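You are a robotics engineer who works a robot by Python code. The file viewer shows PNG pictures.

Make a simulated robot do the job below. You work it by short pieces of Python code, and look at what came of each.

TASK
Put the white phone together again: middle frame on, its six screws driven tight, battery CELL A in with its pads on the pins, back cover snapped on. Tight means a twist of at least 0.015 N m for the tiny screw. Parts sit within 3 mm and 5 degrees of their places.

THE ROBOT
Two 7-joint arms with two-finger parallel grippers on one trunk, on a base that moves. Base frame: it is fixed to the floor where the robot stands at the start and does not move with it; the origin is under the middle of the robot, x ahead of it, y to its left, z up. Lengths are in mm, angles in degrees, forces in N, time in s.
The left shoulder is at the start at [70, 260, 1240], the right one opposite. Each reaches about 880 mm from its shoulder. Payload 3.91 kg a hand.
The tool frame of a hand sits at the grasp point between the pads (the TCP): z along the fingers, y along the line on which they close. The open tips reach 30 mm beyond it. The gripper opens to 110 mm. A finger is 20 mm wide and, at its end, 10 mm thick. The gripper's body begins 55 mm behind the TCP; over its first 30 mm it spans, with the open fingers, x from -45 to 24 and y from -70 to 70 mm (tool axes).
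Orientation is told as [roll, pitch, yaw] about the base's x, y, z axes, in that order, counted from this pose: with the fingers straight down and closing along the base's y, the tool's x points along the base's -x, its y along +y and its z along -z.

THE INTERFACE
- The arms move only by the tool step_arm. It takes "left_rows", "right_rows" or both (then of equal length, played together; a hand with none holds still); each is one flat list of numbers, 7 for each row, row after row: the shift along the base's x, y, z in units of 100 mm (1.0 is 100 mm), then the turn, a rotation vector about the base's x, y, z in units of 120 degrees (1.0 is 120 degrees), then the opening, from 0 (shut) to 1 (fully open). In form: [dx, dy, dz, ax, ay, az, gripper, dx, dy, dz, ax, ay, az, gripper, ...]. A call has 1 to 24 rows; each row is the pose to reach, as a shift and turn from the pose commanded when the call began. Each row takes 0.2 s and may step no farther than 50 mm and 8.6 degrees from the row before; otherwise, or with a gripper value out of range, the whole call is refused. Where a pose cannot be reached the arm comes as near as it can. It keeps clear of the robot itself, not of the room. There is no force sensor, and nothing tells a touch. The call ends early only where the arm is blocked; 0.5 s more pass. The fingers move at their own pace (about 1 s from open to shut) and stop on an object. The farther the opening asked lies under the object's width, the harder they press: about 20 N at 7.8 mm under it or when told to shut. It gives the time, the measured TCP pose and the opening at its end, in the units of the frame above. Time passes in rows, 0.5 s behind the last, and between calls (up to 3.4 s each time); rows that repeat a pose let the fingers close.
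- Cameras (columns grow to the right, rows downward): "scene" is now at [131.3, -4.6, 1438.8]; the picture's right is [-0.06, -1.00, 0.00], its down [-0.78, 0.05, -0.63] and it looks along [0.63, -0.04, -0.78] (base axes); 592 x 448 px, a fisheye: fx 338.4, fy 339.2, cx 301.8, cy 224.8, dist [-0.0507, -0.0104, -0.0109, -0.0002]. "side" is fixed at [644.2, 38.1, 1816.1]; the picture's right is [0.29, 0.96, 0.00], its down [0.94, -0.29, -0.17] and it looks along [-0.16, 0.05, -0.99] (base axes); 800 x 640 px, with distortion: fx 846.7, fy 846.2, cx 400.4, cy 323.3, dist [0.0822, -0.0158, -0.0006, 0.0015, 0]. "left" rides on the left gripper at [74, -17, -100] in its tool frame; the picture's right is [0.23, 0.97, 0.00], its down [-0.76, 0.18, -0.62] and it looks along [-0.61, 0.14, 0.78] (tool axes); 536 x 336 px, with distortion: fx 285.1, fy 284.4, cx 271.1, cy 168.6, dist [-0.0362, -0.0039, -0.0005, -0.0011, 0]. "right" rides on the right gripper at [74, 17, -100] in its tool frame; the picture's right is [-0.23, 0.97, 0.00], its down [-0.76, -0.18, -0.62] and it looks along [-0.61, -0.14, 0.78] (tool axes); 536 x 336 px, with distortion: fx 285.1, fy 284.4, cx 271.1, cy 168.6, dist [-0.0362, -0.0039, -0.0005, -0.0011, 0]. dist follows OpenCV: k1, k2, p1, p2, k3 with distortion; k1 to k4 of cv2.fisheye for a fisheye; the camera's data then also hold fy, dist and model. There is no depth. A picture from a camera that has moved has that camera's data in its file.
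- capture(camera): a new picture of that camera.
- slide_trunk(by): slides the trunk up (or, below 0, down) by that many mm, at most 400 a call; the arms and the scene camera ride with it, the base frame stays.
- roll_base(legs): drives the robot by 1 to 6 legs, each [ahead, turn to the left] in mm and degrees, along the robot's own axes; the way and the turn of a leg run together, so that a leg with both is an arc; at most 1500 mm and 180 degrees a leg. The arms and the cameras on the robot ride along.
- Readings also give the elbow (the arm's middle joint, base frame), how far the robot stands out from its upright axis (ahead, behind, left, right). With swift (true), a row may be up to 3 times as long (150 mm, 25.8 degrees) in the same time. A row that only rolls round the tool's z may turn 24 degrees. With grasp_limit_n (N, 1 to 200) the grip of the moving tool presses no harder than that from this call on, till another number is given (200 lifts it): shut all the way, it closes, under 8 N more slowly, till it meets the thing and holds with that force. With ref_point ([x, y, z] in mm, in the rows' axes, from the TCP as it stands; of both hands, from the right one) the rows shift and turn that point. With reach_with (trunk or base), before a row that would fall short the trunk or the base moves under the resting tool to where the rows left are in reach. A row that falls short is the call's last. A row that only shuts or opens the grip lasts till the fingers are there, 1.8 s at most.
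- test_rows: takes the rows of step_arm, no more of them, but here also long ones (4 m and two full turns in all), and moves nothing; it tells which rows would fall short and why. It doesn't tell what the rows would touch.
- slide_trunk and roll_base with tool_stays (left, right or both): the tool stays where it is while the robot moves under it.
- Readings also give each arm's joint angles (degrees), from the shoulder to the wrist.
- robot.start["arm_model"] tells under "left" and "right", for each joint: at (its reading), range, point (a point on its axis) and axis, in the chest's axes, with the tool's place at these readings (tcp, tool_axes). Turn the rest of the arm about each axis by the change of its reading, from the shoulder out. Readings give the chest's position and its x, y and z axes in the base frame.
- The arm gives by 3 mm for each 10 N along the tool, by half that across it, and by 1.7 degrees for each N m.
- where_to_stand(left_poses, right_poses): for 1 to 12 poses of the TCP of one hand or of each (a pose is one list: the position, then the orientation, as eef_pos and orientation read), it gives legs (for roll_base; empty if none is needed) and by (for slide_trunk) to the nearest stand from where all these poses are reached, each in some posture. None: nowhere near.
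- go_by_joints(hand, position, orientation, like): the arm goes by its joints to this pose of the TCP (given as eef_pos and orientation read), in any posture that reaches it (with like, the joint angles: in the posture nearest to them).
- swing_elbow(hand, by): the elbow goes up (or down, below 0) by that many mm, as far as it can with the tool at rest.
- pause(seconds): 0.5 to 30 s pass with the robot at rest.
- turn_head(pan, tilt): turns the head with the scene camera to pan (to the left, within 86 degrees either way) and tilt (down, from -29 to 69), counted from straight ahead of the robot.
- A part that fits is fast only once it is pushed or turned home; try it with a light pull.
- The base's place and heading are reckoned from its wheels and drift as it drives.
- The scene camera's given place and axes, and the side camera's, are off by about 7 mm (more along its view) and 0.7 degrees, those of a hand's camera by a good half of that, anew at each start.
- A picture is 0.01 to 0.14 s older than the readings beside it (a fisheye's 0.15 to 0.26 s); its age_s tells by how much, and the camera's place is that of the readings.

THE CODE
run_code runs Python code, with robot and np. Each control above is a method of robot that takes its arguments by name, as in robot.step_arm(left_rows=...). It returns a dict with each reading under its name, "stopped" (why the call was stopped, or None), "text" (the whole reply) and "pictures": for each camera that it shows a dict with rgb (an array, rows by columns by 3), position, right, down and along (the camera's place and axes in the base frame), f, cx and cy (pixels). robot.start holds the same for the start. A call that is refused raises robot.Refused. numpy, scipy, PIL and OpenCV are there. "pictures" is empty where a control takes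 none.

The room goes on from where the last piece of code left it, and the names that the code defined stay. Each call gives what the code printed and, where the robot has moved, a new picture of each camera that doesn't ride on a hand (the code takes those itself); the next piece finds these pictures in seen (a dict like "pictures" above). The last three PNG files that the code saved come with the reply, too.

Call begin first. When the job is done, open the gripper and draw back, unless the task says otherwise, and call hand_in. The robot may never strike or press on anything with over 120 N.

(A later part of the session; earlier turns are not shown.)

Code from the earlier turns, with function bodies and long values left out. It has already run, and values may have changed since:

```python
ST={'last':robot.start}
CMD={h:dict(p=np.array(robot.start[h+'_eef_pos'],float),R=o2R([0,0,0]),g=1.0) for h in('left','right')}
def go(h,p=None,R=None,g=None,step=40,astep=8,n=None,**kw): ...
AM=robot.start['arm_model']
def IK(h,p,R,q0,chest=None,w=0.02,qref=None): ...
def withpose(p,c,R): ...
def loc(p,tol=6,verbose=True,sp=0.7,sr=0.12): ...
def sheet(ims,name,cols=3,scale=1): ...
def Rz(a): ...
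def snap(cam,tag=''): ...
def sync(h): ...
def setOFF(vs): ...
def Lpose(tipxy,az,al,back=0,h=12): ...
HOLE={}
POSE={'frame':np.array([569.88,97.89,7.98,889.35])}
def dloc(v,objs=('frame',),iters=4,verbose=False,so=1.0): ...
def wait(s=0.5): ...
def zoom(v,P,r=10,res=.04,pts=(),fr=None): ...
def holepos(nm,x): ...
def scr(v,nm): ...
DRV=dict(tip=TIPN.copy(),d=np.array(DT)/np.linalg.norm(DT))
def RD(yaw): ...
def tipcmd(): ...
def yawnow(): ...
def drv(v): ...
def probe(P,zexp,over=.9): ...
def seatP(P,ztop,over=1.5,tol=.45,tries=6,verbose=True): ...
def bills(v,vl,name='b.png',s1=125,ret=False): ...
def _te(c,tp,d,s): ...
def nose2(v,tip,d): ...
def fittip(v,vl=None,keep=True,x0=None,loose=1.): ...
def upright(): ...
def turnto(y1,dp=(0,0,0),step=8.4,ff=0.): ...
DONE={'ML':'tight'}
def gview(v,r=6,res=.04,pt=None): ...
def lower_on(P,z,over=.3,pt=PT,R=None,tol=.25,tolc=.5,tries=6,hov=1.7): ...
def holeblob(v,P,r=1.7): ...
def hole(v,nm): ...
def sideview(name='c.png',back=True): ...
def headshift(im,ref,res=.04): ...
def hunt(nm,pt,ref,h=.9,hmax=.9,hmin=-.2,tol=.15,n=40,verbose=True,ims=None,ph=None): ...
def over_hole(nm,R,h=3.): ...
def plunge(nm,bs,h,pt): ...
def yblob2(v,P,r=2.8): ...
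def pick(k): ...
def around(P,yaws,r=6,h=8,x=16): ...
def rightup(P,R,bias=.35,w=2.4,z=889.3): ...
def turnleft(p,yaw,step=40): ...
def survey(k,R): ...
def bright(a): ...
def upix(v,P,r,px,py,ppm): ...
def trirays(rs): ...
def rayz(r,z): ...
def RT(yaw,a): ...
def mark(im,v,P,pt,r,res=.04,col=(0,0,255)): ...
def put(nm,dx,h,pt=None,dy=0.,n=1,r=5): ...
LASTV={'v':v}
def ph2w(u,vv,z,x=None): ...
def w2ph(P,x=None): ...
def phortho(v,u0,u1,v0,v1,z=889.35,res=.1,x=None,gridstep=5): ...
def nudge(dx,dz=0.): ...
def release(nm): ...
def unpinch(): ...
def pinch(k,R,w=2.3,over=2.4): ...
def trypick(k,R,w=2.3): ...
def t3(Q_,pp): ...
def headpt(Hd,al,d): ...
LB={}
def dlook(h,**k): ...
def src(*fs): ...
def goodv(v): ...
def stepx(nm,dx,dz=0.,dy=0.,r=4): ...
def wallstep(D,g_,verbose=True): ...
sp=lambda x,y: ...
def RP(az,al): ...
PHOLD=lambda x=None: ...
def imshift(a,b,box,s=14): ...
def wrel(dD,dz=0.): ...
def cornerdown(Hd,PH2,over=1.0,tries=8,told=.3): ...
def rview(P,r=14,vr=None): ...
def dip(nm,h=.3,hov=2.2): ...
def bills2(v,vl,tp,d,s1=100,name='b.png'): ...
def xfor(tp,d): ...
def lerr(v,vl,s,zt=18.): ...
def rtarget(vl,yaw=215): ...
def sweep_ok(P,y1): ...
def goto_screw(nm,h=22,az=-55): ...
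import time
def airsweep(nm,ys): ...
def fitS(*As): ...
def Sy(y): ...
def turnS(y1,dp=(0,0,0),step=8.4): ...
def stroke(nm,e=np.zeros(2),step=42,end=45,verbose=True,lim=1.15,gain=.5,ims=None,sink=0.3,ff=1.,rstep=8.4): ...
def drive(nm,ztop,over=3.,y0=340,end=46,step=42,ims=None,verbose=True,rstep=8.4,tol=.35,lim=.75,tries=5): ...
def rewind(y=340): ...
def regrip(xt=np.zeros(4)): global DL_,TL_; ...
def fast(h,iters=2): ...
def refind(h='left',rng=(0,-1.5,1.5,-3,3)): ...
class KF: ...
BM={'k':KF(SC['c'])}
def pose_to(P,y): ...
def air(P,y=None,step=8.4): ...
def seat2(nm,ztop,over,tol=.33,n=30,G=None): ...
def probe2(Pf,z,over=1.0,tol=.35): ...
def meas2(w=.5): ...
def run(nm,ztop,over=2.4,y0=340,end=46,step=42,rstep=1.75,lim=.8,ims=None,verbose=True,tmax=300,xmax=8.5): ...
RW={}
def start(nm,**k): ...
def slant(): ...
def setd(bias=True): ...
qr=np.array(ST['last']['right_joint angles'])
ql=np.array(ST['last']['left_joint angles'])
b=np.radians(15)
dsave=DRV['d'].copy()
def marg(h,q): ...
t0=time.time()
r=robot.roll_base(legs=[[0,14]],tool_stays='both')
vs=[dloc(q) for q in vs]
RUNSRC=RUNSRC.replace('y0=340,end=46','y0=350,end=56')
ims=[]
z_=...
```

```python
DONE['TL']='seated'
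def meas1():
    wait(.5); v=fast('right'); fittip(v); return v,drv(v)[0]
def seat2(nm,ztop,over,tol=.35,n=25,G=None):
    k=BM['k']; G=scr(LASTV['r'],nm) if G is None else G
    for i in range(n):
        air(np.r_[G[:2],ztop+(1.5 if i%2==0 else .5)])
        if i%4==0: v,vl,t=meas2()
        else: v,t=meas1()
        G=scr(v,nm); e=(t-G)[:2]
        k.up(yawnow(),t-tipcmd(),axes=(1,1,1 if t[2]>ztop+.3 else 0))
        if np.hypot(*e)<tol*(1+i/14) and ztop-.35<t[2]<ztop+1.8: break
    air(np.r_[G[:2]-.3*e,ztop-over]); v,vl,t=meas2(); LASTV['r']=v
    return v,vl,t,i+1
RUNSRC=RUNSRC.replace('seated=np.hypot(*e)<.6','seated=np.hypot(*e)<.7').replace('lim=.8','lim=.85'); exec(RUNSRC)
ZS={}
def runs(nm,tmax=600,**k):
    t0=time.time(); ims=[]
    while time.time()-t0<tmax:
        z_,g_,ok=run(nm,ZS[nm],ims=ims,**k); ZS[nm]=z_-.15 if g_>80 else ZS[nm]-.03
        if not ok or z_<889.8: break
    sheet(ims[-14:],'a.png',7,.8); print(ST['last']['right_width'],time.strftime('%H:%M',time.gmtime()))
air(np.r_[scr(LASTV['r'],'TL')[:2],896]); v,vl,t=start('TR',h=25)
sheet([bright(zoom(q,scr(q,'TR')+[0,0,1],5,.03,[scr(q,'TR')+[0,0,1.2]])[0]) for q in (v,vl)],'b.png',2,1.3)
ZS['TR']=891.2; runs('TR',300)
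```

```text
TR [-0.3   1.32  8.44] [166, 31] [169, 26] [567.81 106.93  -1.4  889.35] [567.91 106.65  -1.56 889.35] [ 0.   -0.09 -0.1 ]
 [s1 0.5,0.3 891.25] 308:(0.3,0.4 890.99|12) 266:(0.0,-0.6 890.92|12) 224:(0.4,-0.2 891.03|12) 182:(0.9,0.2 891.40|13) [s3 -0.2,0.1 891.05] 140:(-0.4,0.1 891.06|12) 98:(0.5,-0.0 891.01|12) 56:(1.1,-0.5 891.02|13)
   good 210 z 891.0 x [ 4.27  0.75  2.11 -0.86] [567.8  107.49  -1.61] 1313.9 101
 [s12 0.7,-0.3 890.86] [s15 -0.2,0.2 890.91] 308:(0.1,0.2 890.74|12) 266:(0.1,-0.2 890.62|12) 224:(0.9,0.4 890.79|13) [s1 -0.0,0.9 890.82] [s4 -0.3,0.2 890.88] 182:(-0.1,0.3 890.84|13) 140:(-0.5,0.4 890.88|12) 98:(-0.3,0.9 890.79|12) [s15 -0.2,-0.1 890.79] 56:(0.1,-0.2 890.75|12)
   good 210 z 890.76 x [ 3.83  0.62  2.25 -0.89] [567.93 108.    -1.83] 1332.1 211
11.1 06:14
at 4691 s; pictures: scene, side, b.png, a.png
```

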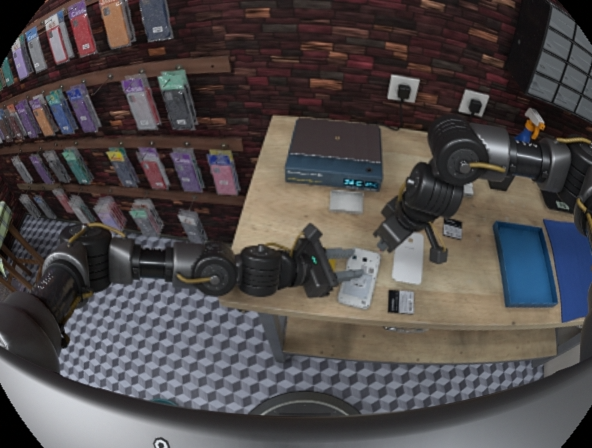

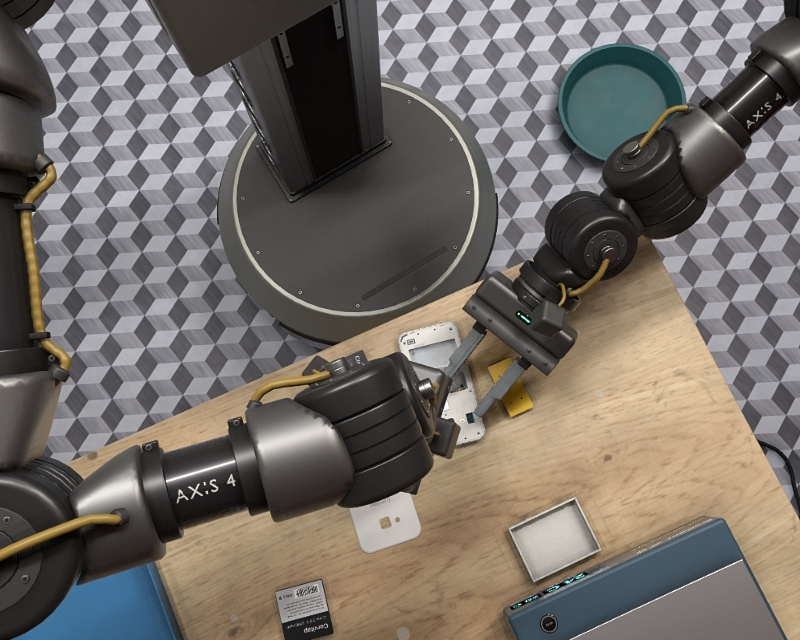

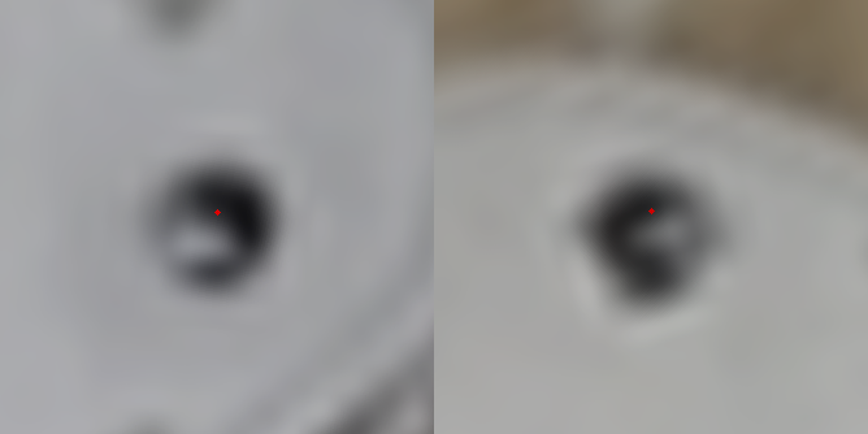

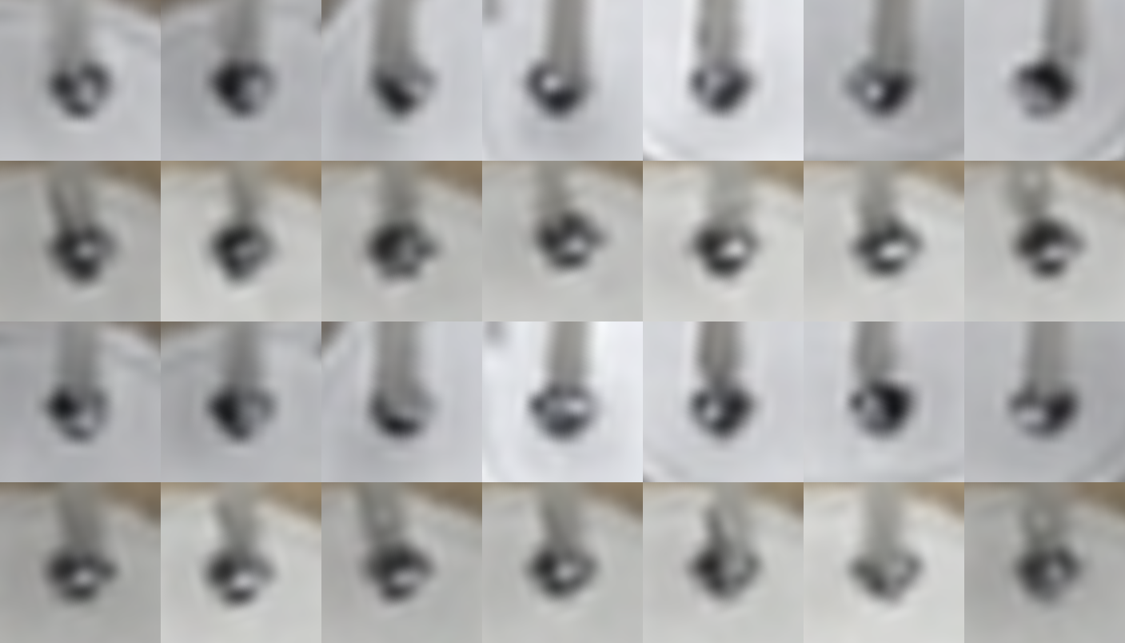

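```python
runs('TR',560,lim=1.0)
```

```text
[s14 0.5,-0.1 889.99] 308:(-0.0,0.2 890.54|12) 266:(0.4,-0.1 890.55|13) 224:(-0.1,0.1 890.55|12) 182:(-0.7,0.7 889.38|12) 140:(0.4,0.3 890.55|12) 98:(0.1,-0.1 890.56|13) 56:(0.0,-0.4 890.59|12)
   good 294 z 890.39 x [ 3.78 -0.12  2.38 -0.85] [567.34 108.7   -2.23] 1327.6 124
 [s4 -0.1,0.1 890.76] 308:(0.9,1.4 891.07|13) [s13 0.9,0.0 889.84] [s6 0.1,0.3 890.38] 266:(0.2,-0.2 890.28|12) 224:(0.4,0.5 890.34|12) 182:(0.4,0.1 890.28|12) 140:(0.3,-0.1 890.47|13) 98:(0.5,-0.2 890.37|13) 56:(0.1,0.1 890.38|13)
   good 252 z 890.35 x [ 4.89  0.01  2.34 -0.77] [567.25 109.35  -2.47] 1332.0 149
 [s4 0.3,-0.2 890.42] 308:(0.2,0.2 890.23|13) 266:(-0.2,0.6 890.07|13) 224:(0.3,0.2 890.14|13) 182:(0.3,0.1 890.21|13) 140:(0.1,0.0 890.17|14) 98:(0.2,-0.1 890.00|15) 56:(0.3,0.9 888.50|13)
   good 294 z 889.9 x [ 4.02 -0.34  1.52 -1.85] [566.79 109.93  -2.67] 1324.5 97
 [s2 0.1,-0.2 890.07] 308:(0.1,0.1 889.82|13) 266:(0.8,0.6 889.84|13) [s4 -0.1,0.1 889.58] 224:(0.0,0.6 889.88|12) 182:(0.4,0.1 889.96|13) 140:(0.0,0.2 889.48|14) 98:(-0.6,0.4 889.73|13) 56:(0.1,-0.6 889.87|13)
   good 252 z 889.79 x [ 4.83  0.63  2.41 -0.83] [566.91 110.27  -2.99] 1323.9 110
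11.1 06:22
at 4947 s; pictures: scene, side, a.png
```

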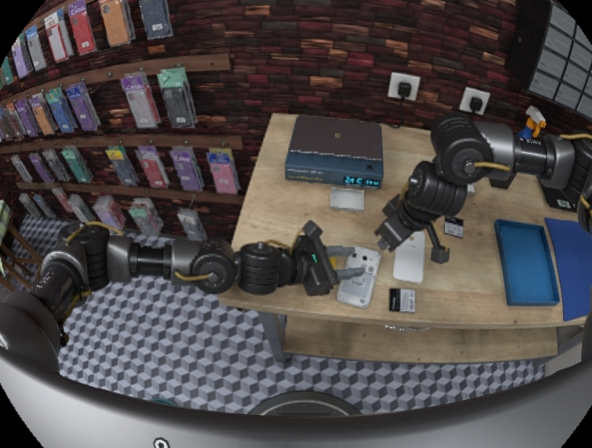

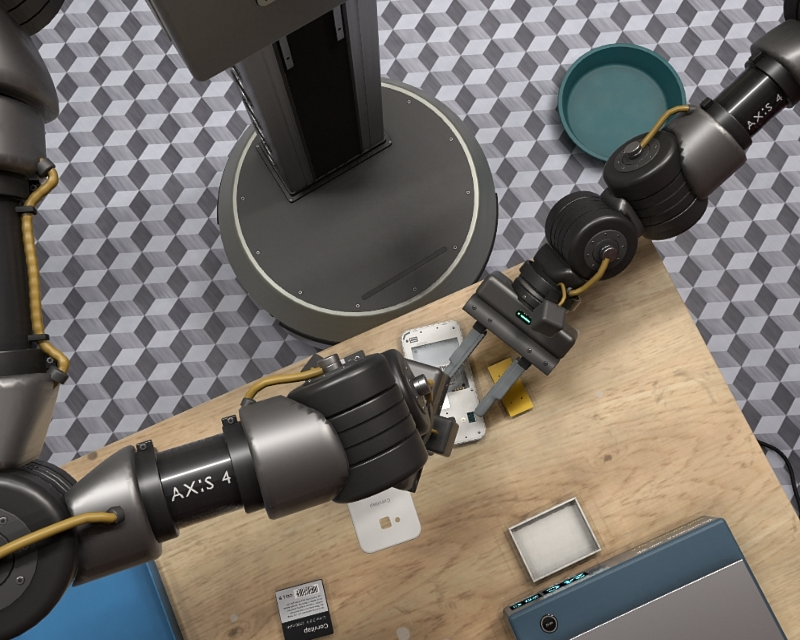

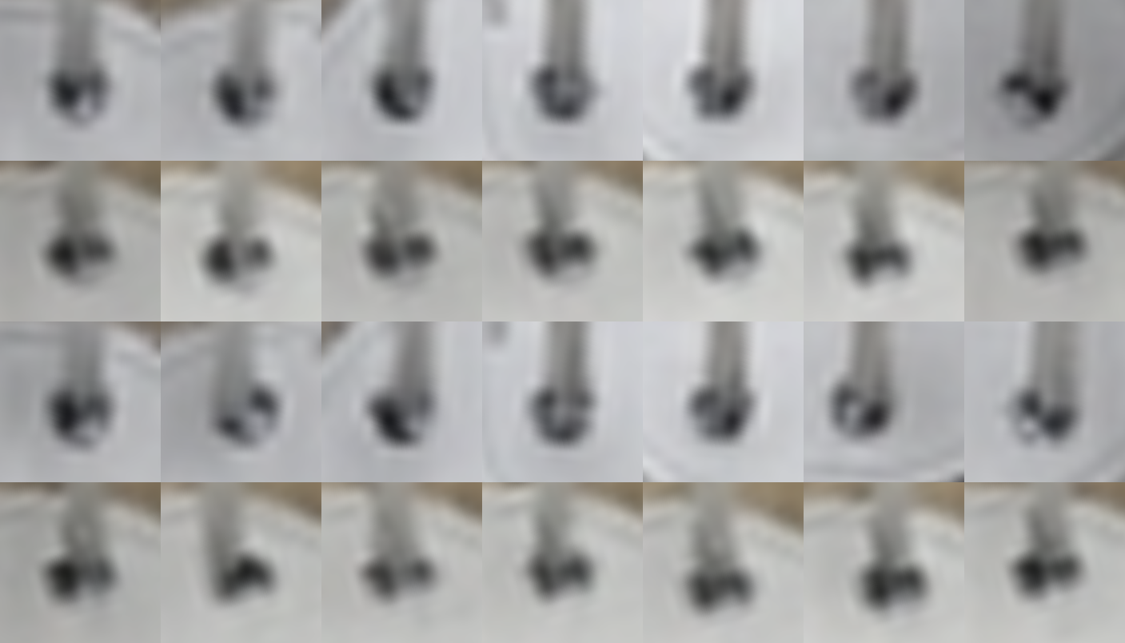

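```python
def runs(nm,tmax=600,nmax=99,zstop=889.8,**k):
    t0=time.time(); ims=[]
    for i in range(nmax):
        z_,g_,ok=run(nm,ZS[nm],ims=ims,**k); ZS[nm]=max(889.65,z_-.15 if g_>80 else ZS[nm]-.03)
        if not ok or z_<zstop or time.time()-t0>tmax: break
    sheet(ims[-14:],'a.png',7,.8); print(ST['last']['right_width'],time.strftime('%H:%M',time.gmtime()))
RUNSRC=RUNSRC.replace('np.mean(zs)','np.median(zs)'); exec(RUNSRC)
ZS['TR']=889.7; runs('TR',560,nmax=2,zstop=0,lim=1.0)
```

```text
[s3 0.1,-0.3 889.95] 308:(1.1,-0.1 889.35|12) [s7 0.8,0.2 889.49] [s2 -0.1,-1.1 889.23] [s6 -0.2,0.5 888.99] 266:(0.0,0.9 889.64|12) 224:(0.8,1.1 889.62|13) [s3 0.0,0.3 889.65] 182:(0.0,0.0 889.78|12) 140:(-0.4,-0.0 889.65|12) 98:(-0.4,-0.4 889.65|12) 56:(0.5,-0.7 889.71|12)
   good 210 z 889.65 x [ 3.97  0.13  2.65 -1.  ] [567.13 110.45  -3.49] 1331.7 156
 [s10 0.6,-0.2 889.75] 308:(-0.2,0.6 889.55|12) 266:(0.1,0.1 889.76|13) 224:(-0.0,-0.3 889.51|12) 182:(-0.7,0.7 889.51|12) [s2 0.1,-0.1 889.75] 140:(0.1,1.0 889.71|12) 98:(-0.3,0.5 889.67|12) 56:(0.0,0.2 889.56|12)
   good 252 z 889.62 x [ 4.22  0.15  2.59 -1.08] [567.36 110.84  -4.44] 1343.5 122
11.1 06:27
at 5088 s; pictures: scene, side, a.png
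```

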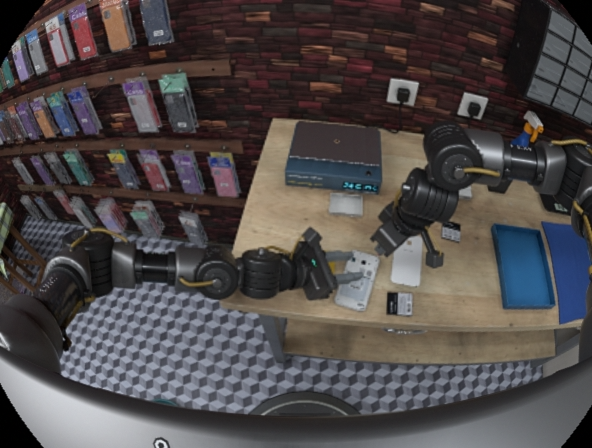

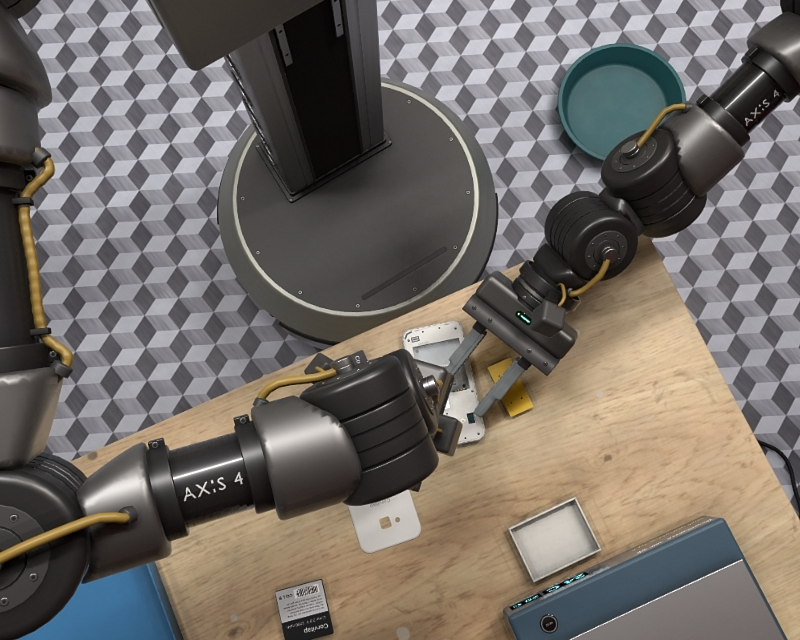

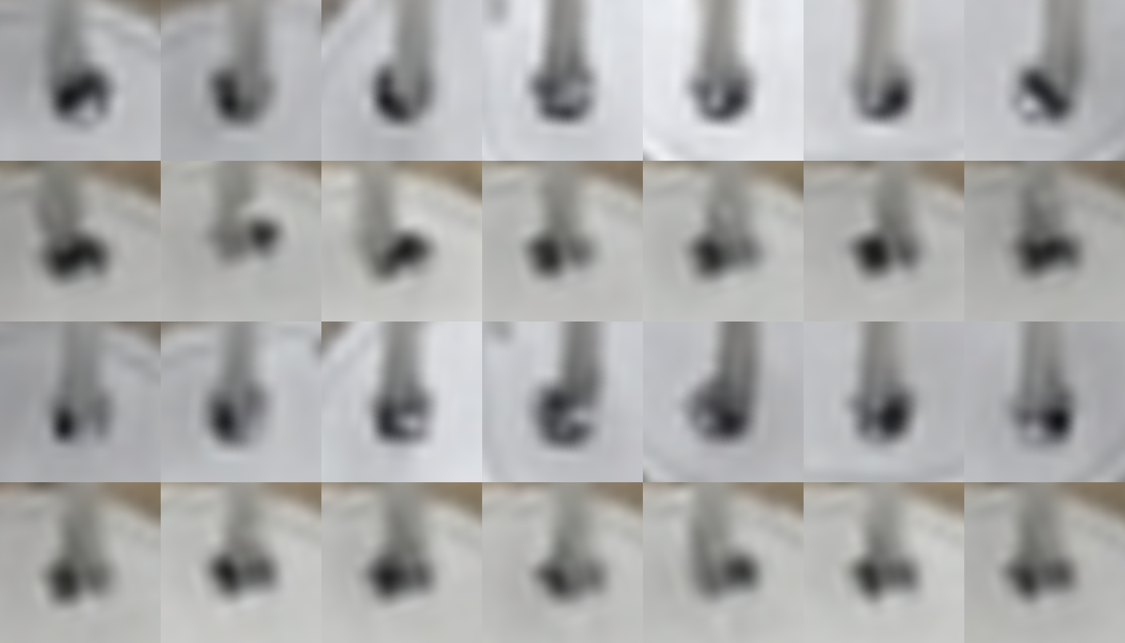

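```python
DONE['TR']='seated'
air(np.r_[scr(LASTV['r'],'TR')[:2],896]); v,vl,t=start('MR',h=25)
sheet([bright(zoom(q,scr(q,'MR')+[0,0,1],5,.03,[scr(q,'MR')+[0,0,1.2]])[0]) for q in (v,vl)],'b.png',2,1.3)
ZS['MR']=891.2; runs('MR',500,lim=1.0)
```

```text
MR [1.57 0.66 9.91] [178, 17] [124, 29] [567.46 111.15  -4.45 889.35] [567.49 110.72  -4.44 889.35] [ 0.08 -0.01 -0.01]
 [s9 0.0,-0.1 891.10] 308:(-0.3,0.6 891.09|12) 266:(0.0,0.8 891.16|12) 224:(0.5,0.3 890.93|13) 182:(0.2,0.2 890.91|13) 140:(0.1,0.2 890.91|13) 98:(0.1,-0.0 890.86|13) 56:(-0.1,-0.1 890.90|12)
   good 294 z 890.91 x [ 4.25  0.29  2.69 -1.01] [567.53 111.31  -4.82] 1338.3 103
refind [567.57 111.29  -4.82 889.35] [123, 34]
 [s4 0.6,-0.3 890.98] 308:(0.4,0.3 891.19|12) 266:(-0.2,-1.1 890.25|12) [s2 -0.0,-0.2 890.83] 224:(0.6,0.5 890.58|13) 182:(-0.4,-0.8 890.38|14) 140:(0.4,0.9 889.30|13) [s8 0.0,0.4 889.55] 98:(0.9,0.1 889.29|14) 56:(1.1,-0.0 889.55|13)
   good 168 z 890.48 x [ 3.75 -0.07  1.64 -2.33] [567.8  112.25  -5.11] 1337.4 131
 [s6 -0.3,0.4 890.75] 308:(-0.1,0.3 890.86|12) 266:(0.3,0.2 890.49|12) 224:(0.4,0.2 890.54|12) 182:(0.3,0.1 890.53|13) 140:(0.1,-0.4 890.64|13) 98:(0.2,-0.6 890.49|13) 56:(-0.1,-0.5 890.52|14)
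   good 294 z 890.53 x [ 6.42  0.45  2.59 -1.08] [568.2  112.86  -5.4 ] 1341.5 102
 [s1 0.1,0.5 890.54] 308:(0.5,0.2 890.38|13) 266:(0.7,-0.5 890.25|13) 224:(-0.6,-0.2 890.33|13) 182:(-0.7,0.1 889.96|12) 140:(0.2,0.6 890.37|13) 98:(0.4,0.1 890.17|14) 56:(0.5,-0.4 890.33|13)
   good 294 z 890.33 x [ 5.26  0.69  2.88 -0.95] [569.03 113.4   -5.65] 1342.2 95
 [s2 -0.3,0.1 890.31] 308:(0.5,0.4 890.16|13) 266:(0.3,-0.5 889.63|13) 224:(1.4,0.0 889.57|12) [s2 -0.1,-0.4 889.65] 182:(0.6,-0.3 890.09|13) 140:(0.6,-0.5 889.95|13) 98:(0.3,-0.8 889.92|13) 56:(-0.4,-0.8 890.08|15)
   good 252 z 890.01 x [ 7.2   0.46  2.68 -0.96] [569.37 113.64  -5.81] 1337.9 101
11.1 06:37
at 5389 s; pictures: scene, side, b.png, a.png
```

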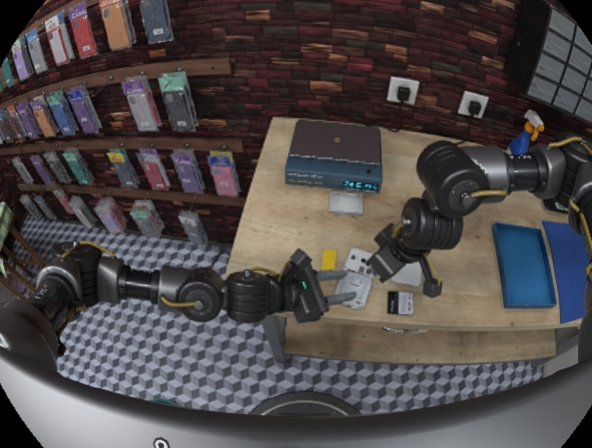

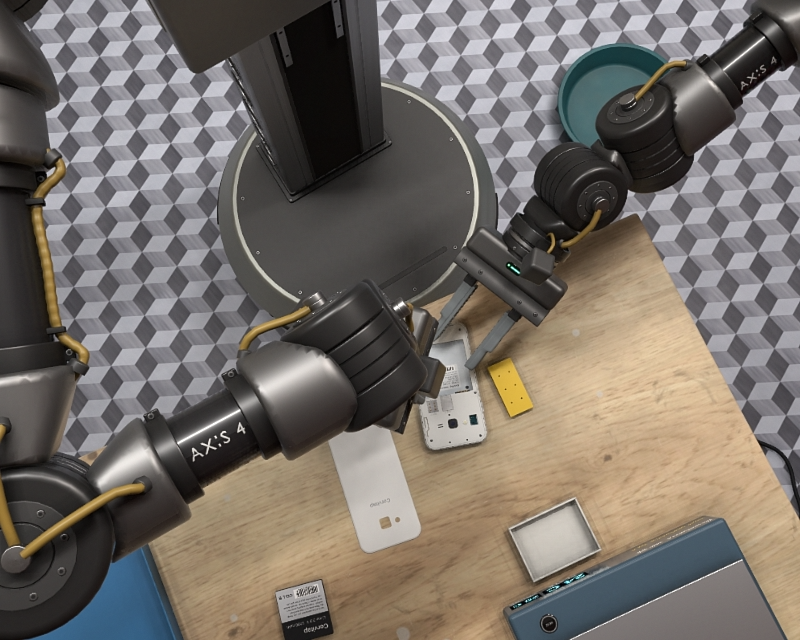

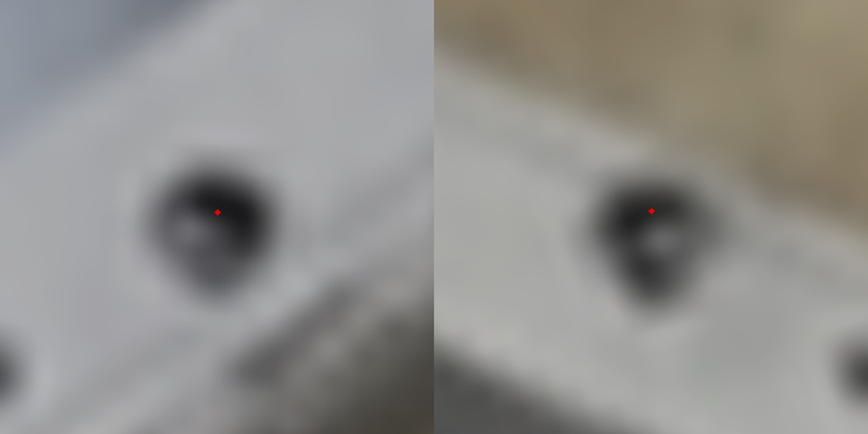

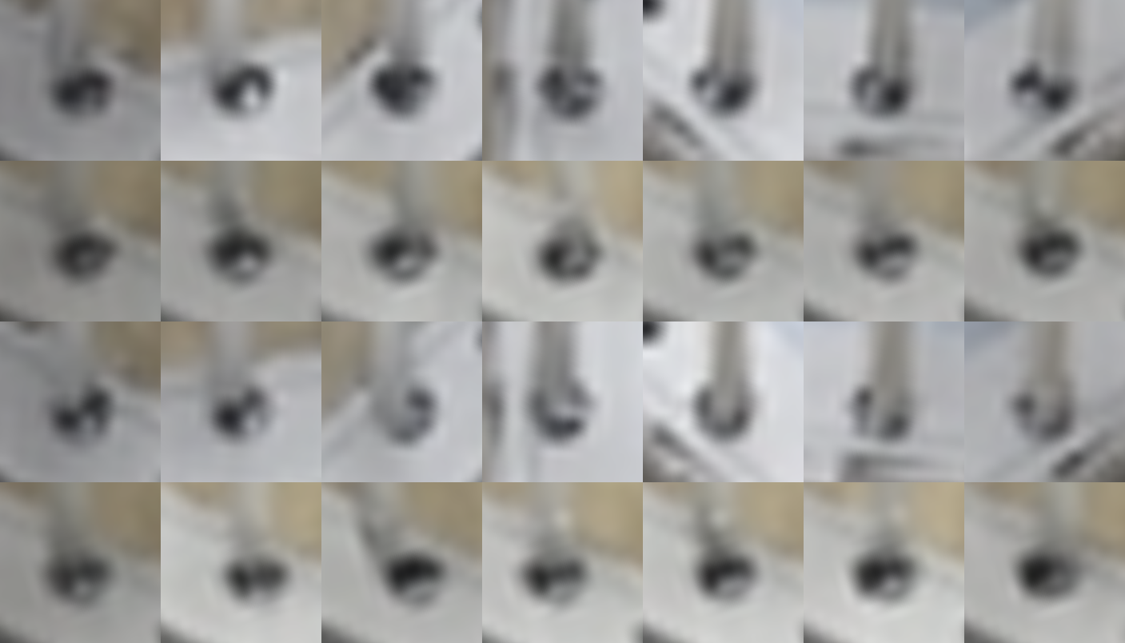

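```python
runs('MR',500,nmax=3,zstop=0,lim=1.0)
```

```text
refind [569.41 113.65  -5.81 889.35] [120, 34]
refind [569.43 113.65  -5.86 889.35] [121, 34]
 [s1 -0.3,-0.1 890.08] 308:(-0.0,0.1 889.82|13) 266:(0.0,-0.0 889.75|13) 224:(0.1,-0.2 889.79|13) 182:(-0.0,-0.1 889.80|13) 140:(-0.1,0.2 889.79|13) 98:(0.0,0.0 889.70|13) 56:(0.0,-0.3 889.85|13)
   good 294 z 889.79 x [ 5.11  0.43  3.16 -0.98] [570.1  113.37  -6.08] 1331.3 95
 [s1 -0.2,-0.7 889.76] [s5 -0.1,0.3 890.43] 308:(-0.0,0.7 889.94|12) 266:(0.0,0.9 890.44|13) 224:(-0.5,-1.0 889.64|13) [s8 0.6,0.1 889.50] 182:(-0.5,0.8 889.61|13) 140:(-0.2,0.3 889.61|13) 98:(0.9,0.3 889.75|13) 56:(-0.2,0.8 889.32|12)
   good 252 z 889.68 x [ 5.04  0.14  3.34 -0.98] [570.04 113.15  -6.64] 1330.6 136
refind [570.36 113.12  -7.09 889.35] [121, 34]
 [s4 0.8,-0.3 889.03] [s4 0.4,-0.1 888.93] 308:(1.1,-0.3 889.54|13) [s4 1.0,-0.1 888.94] [s2 0.3,0.1 889.21] 266:(0.3,0.7 889.33|13) 224:(0.3,-0.0 889.49|13) 182:(-0.1,0.2 889.66|13) 140:(0.5,1.1 889.64|13) [s6 0.6,-0.4 889.65] [s6 -0.1,0.3 889.66] 98:(0.5,0.3 889.37|12) 56:(1.1,-0.3 889.46|13)
   good 168 z 889.43 x [ 5.59  0.39  3.54 -0.8 ] [570.32 113.25  -7.39] 1329.8 167
11.1 06:43
at 5588 s; pictures: scene, side, a.png
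```

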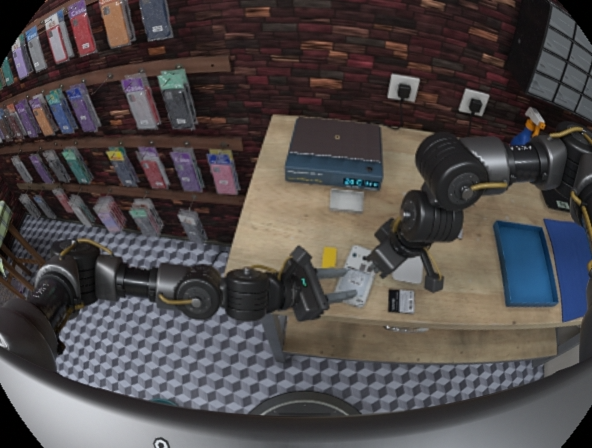

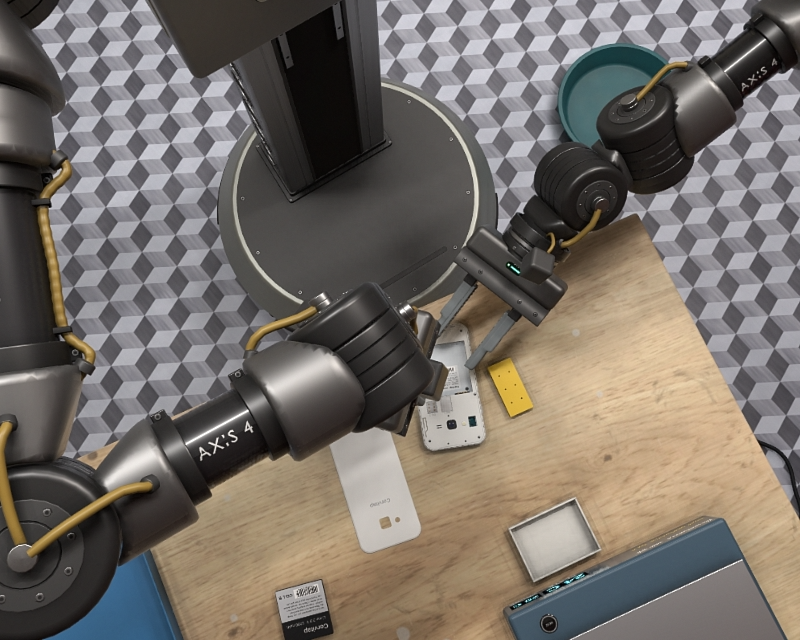

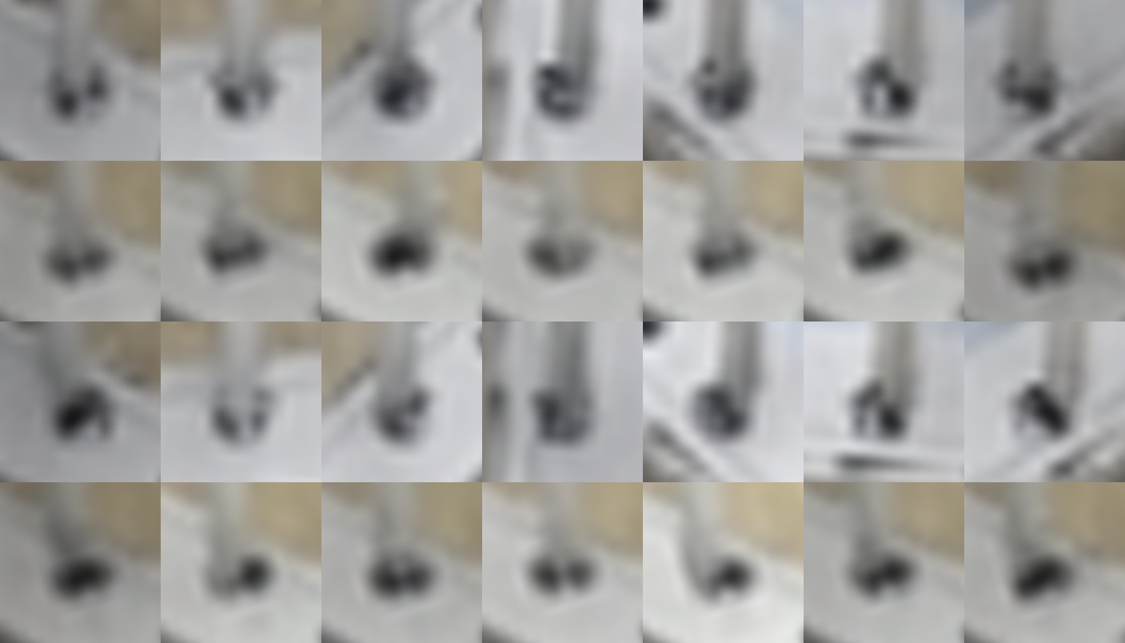

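```python
DONE['MR']='seated'
def shove(u,vv,dirp,dist,pre):
    # tip into the bay at (u,vv), then along the phone's direction dirp; pre = free way to the wall
    f=POSE['frame'].copy(); P=ph2w(u,vv,896); air(np.r_[(tipcmd()+BM['k'].b(yawnow()))[:2],896]); air(P)
    for i in range(2): v,vl,t=meas2(); BM['k'].up(yawnow(),t-tipcmd(),sd=.3); air(P-[0,0,i*2+1.5])
    P=ph2w(u,vv,887.9); air(P); d=Rz(f[2])@np.r_[dirp,0]; P=P+d*(pre-1); air(P); n=int(np.ceil((dist+1)/2.6)); df=np.zeros(4)
    for i in range(n):
        P=P+d*(dist+1)/n; air(P); f0=POSE['frame'].copy(); POSE['frame']=f0+df; v,vl,t=meas2(); df=POSE['frame']-f0; print(w2ph(t),POSE['frame'][:3])
    air(P-d*3); air(P-d*3+[0,0,9]); LASTV['r']=v
shove(-38,-22,(0,-1),15,4.9); shove(3,0,(1,0),9,6.6)
```

```text
refind [569.91 110.36  -5.51 889.35] [94, 32]
[-38.18 -24.28 887.62] [569.91 110.36  -5.51]
refind [569.55 109.31  -4.75 889.35] [93, 33]
[-38.74 -24.16 887.44] [569.55 109.31  -4.75]
[-39.25 -24.24 887.18] [569.18 107.63  -3.67]
[-39.71 -23.58 887.72] [568.85 105.75  -2.29]
[-39.89 -23.97 887.06] [568.52 104.27  -1.23]
[-40.74 -24.04 887.34] [568.25 102.5   -0.07]
[-41.12 -24.18 888.11] [568.05 101.23   0.82]
[  9.68   1.18 887.65] [568.13 101.25   0.8 ]
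refind [570.99 100.86   0.71 889.35] [126, 31]
[  9.79   0.74 888.67] [570.99 100.86   0.71]
[  9.68   0.81 888.31] [574.6  100.61   0.7 ]
refind [576.98 100.58   0.68 889.35] [122, 32]
[  9.56   0.38 887.06] [576.98 100.58   0.68]
at 5612 s; pictures: scene, side
```

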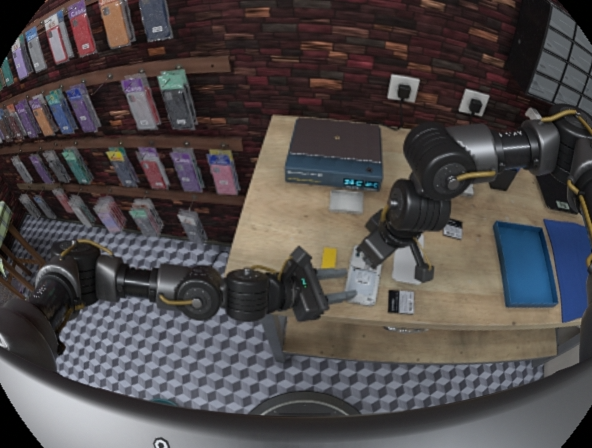

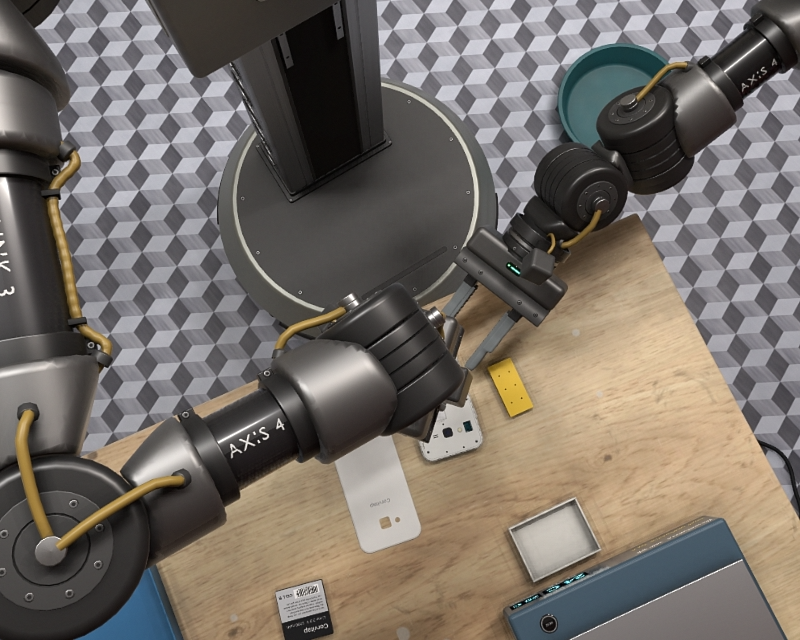

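```python
v,vl,t=start('BL',az=-48)
sheet([bright(zoom(q,scr(q,'BL')+[0,0,1],5,.03,[scr(q,'BL')+[0,0,1.2]])[0]) for q in (v,vl)],'b.png',2,1.3)
G=scr(v,'BL'); P=np.r_[G[:2],896]; air(P); print(sweep_ok(tipcmd(),350)[:200])
for y in (100,150,200,250,300,350):
    air(P,y); v,vl,t=meas2(); BM['k'].up(y,t-tipcmd()); print(y,v['cnt'],vl['cnt'],t-P,scr(v,'BL')-scr(vl,'BL'),ST['last']['right_joint angles'])
LASTV['r']=v
```

```text
BL [ 0.81 -1.8   6.24] [188, 38] [113, 15] [577.1  101.03   0.64 889.35] [577.09 100.59   0.7  889.35] [0.23 0.03 0.1 ]
right hand would fall short: row 14, 15, 16, 17, 18, 19, 20, 21, 22 (row 14: joint 5, 7 at its end (1 is at the shoulder); short by 2.0 mm and 165.0 degrees; another posture of the arm reaches the las
refind [577.08 100.57   0.67 889.35] [113, 18]
100 [189, 34] [113, 18] [ 1.36 -1.72 -0.02] [-0.12  0.14  0.  ] [87.7, 21.6, -108.8, 123.0, -61.4, -15.7, 102.7]
refind [577.08 100.52   0.63 889.35] [113, 15]
150 [190, 9] [113, 15] [-1.36  2.13 -0.87] [-0.18  0.22  0.  ] [89.8, 18.0, -110.8, 113.6, -60.7, 0.1, 49.2]
refind [577.07 100.56   0.63 889.35] [113, 14]
200 [122, 11] [113, 14] [ 0.12 -1.09 -0.02] [-0.15  0.1   0.  ] [95.3, 8.4, -117.4, 106.9, -62.4, 10.9, 2.5]
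refind [577.06 100.54   0.67 889.35] [115, 15]
250 [120, 32] [115, 15] [-0.68 -0.19  0.63] [-0.12  0.02  0.  ] [99.8, -2.1, -123.8, 107.0, -62.8, 10.4, -38.7]
refind [577.1  100.53   0.64 889.35] [112, 16]
300 [158, 31] [112, 16] [ 0.45  0.25 -1.17] [-0.04  0.13  0.  ] [101.7, -7.0, -125.6, 113.6, -64.3, 0.0, -78.0]
refind [577.07 100.6    0.64 889.35] [111, 16]
350 [316, 9] [111, 16] [ 0.28 -0.38  0.28] [0.05 0.18 0.  ] [101.2, -5.1, -125.9, 123.3, -64.2, -16.2, -120.0]
at 5632 s; pictures: scene, side, b.png
```

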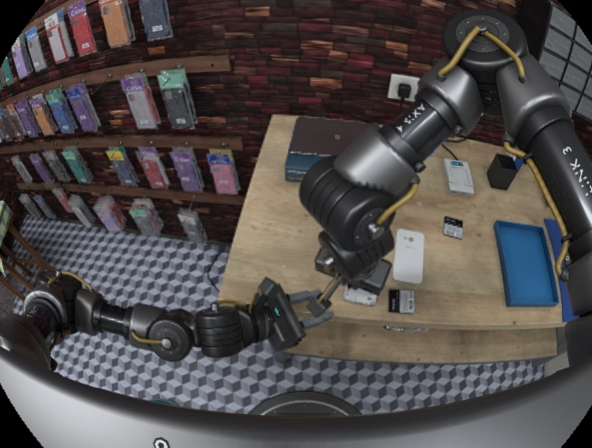

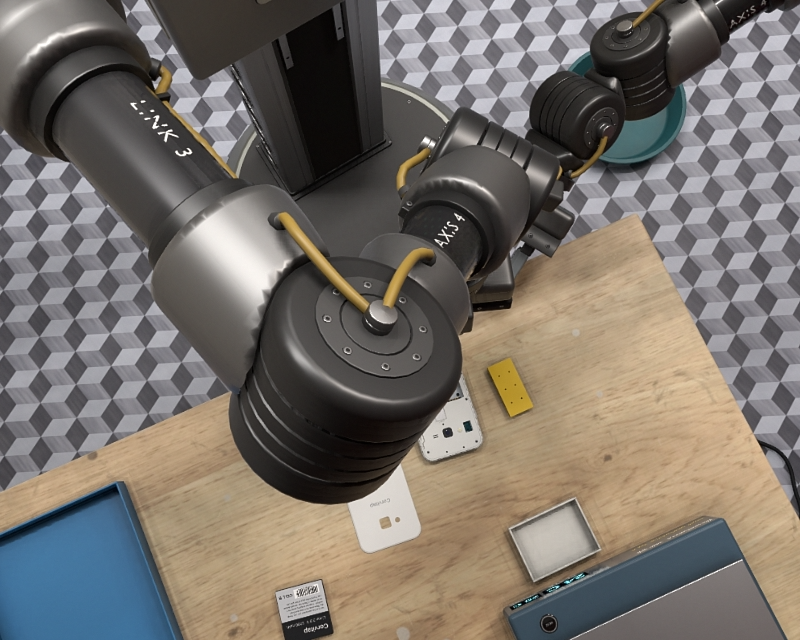

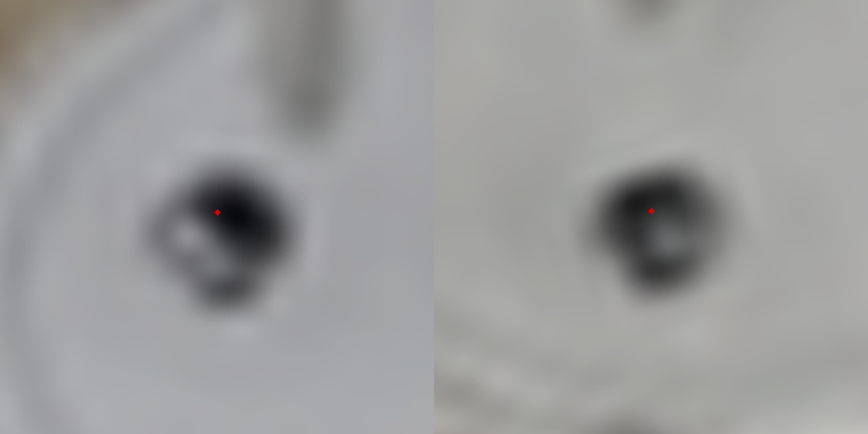

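```python
HOLE['BL']=(-58.35,26.25)
def meas2(w=.5):
    wait(w); v=fast('right',3); vl=fast('left')
    if vl['cnt'][1]<RW['n']: vl=refind(); v=fast('right',3)
    POSE['frame']=vl['obj']['frame'].copy(); fittip(v,vl,loose=2); return v,vl,drv(v)[0]
RW['n']=10
ZS['BL']=891.2; runs('BL',520,lim=1.0)
```

```text
[s7 -0.1,-0.2 891.29] 308:(-0.1,0.1 891.23|13) 266:(-0.1,-0.1 891.01|13) 224:(-0.3,-0.1 891.07|13) 182:(0.3,-0.1 891.05|13) 140:(-0.6,-0.5 890.97|13) 98:(-0.2,-0.1 890.94|14) 56:(-1.0,0.2 890.97|13)
   good 252 z 891.03 x [ 5.98  0.06  3.49 -1.01] [577.13 100.85   0.02] 1328.5 75
 [s5 0.6,-0.0 890.26] 308:(0.1,0.3 890.89|13) 266:(-0.1,0.4 890.85|13) 224:(0.4,0.4 890.72|13) 182:(0.5,-0.1 890.82|14) 140:(0.2,-1.1 891.76|15) [s11 0.4,-0.3 890.66] 98:(0.2,1.0 890.73|17) [s6 0.1,0.4 890.65] 56:(0.1,0.1 890.74|16)
   good 210 z 890.82 x [ 8.57  0.33  3.1  -1.06] [576.25 101.49  -0.69] 1332.3 141
refind [574.47 102.38  -1.34 889.35] [110, 17]
refind [574.36 102.59  -1.82 889.35] [111, 14]
 [s6 0.3,0.2 890.72] 308:(-0.0,-0.0 890.98|13) 266:(1.1,-1.5 889.81|13) [s3 0.4,0.2 890.69] 224:(0.3,-0.2 890.70|13) 182:(0.1,-0.2 890.66|13) 140:(-0.1,-0.4 890.62|13) 98:(-0.1,-0.3 890.79|13) 56:(-0.1,-0.1 890.62|13)
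   good 252 z 890.68 x [ 6.18  0.5   3.66 -1.  ] [574.36 102.59  -1.82] 1329.3 121
 [s9 -0.2,0.0 890.78] 308:(0.3,0.7 889.95|14) 266:(-0.2,-0.9 890.26|15) 224:(-0.9,-0.3 890.35|14) 182:(-0.2,-0.3 890.36|14) 140:(-0.4,-0.1 890.37|14) 98:(-0.2,0.4 890.22|14) 56:(-0.5,0.3 890.28|13)
   good 294 z 890.28 x [ 5.97  0.39  3.76 -0.98] [573.88 103.19  -2.64] 1329.0 112
 [s1 -0.7,0.8 890.61] [s10 -0.5,-0.3 890.39] 308:(0.1,0.8 890.31|14) 266:(-0.1,0.2 890.12|15) 224:(-0.2,0.1 890.23|14) 182:(-0.4,-0.2 890.18|14) 140:(-0.6,-0.2 890.12|14) 98:(-0.3,0.2 890.02|14) 56:(-0.1,-0.3 890.14|13)
   good 294 z 890.14 x [ 6.31  0.29  3.81 -1.02] [573.64 103.02  -3.09] 1330.4 125
11.1 06:56
at 5941 s; pictures: scene, side, a.png
```

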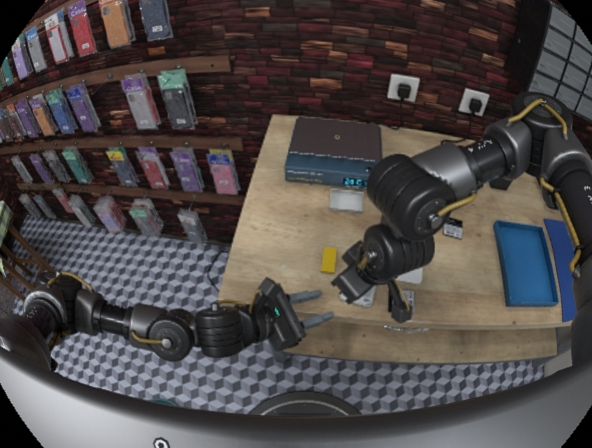

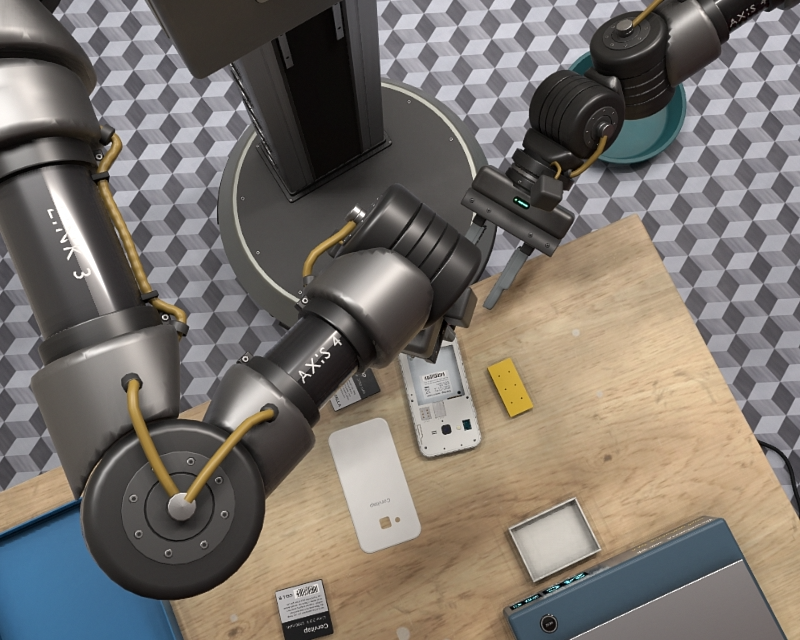

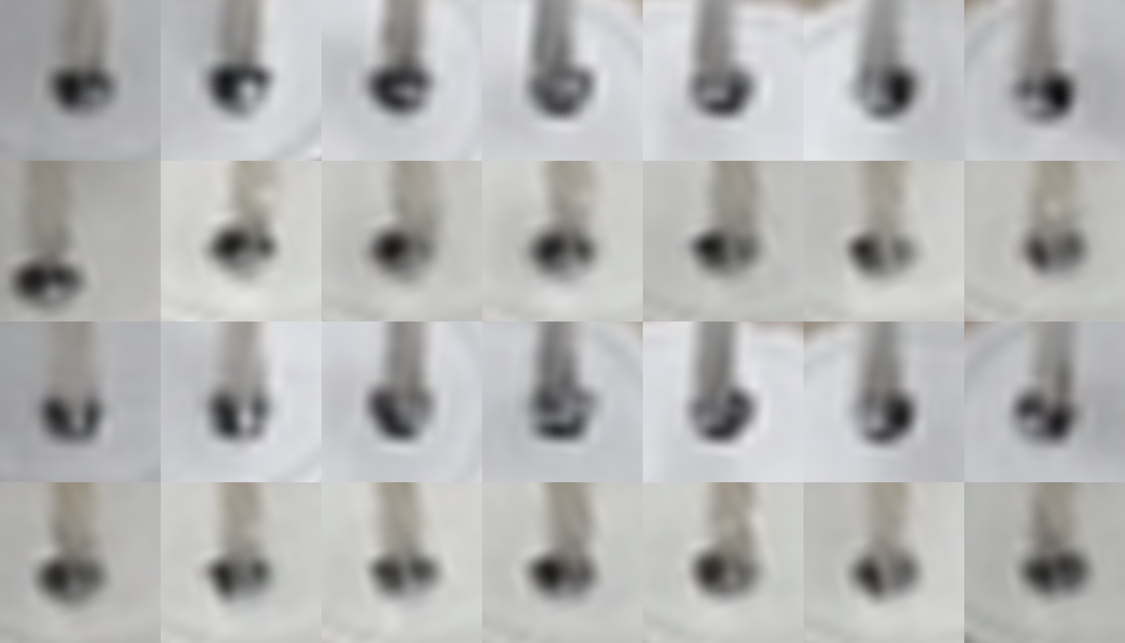

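```python
def fastl():
    p=snap('left'); q=LASTV.get('l')
    if q is not None and np.allclose(LASTV['lc'],CMD['left']['p']):
        try: o=dloc(withpose(p,q['position'],np.stack([q['right'],q['down'],q['along']],1)),iters=3)
        except (ValueError,np.linalg.LinAlgError): o=None
        if goodv(o) and o['cnt'][0]>.8*q['cnt'][0]: LASTV['l']=o; return o
    o=dlook('left'); LASTV['l']=o; LASTV['lc']=CMD['left']['p'].copy(); return o
def meas2(w=.5):
    wait(w); v=fast('right',3); vl=fastl()
    if vl['cnt'][1]<RW['n']: vl=refind(); v=fast('right',3)
    POSE['frame']=vl['obj']['frame'].copy(); fittip(v,vl,loose=2); return v,vl,drv(v)[0]
runs('BL',520,nmax=4,zstop=0,lim=1.0)
```

```text
[s5 0.1,0.0 890.29] 308:(0.2,-0.2 890.26|13) 266:(0.0,-0.2 890.01|13) 224:(-0.4,-0.2 890.01|13) 182:(-0.4,0.1 889.95|13) 140:(-0.5,0.1 889.85|14) 98:(0.2,0.3 889.82|14) 56:(-0.1,0.2 889.77|13)
   good 294 z 889.95 x [ 6.39  0.28  3.84 -1.07] [573.15 103.24  -3.66] 1344.4 106
 [s4 0.3,-0.0 890.00] 308:(0.1,-0.1 889.71|13) 266:(0.3,0.3 889.72|13) 224:(0.4,-0.5 889.75|14) 182:(-1.7,-0.9 889.30|14) [s12 0.2,-0.3 889.55] 140:(0.1,0.3 889.60|14) 98:(-0.0,1.6 888.88|13) [s2 -0.0,-0.3 889.58] 56:(0.6,-0.1 889.72|13)
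   good 210 z 889.72 x [ 6.56  0.25  3.91 -1.08] [572.31 102.61  -3.93] 1341.5 142
 [s8 0.3,0.1 890.06] 308:(-0.1,-0.3 889.92|13) 266:(0.0,-0.3 889.73|13) 224:(-0.3,0.1 889.70|13) 182:(-0.2,0.6 889.67|13) 140:(-0.3,0.6 889.65|13) 98:(-0.3,0.1 889.61|13) 56:(-0.3,-0.0 889.70|13)
   good 294 z 889.7 x [ 6.89  0.13  4.03 -1.05] [571.98 102.07  -5.29] 1339.5 114
 [s11 -1.1,0.0 890.03] [s6 0.1,0.3 890.44] 308:(-0.2,-0.2 890.19|13) 266:(-0.0,-0.5 889.88|13) 224:(-0.6,-0.2 889.78|13) 182:(0.1,0.9 889.62|13) 140:(-0.1,-0.4 889.67|13) 98:(0.6,0.2 889.61|13) 56:(-0.3,-0.6 889.75|13)
   good 294 z 889.75 x [ 6.89  0.36  4.14 -1.07] [571.44 101.21  -6.47] 1345.9 134
11.1 07:05
at 6196 s; pictures: scene, side, a.png
```

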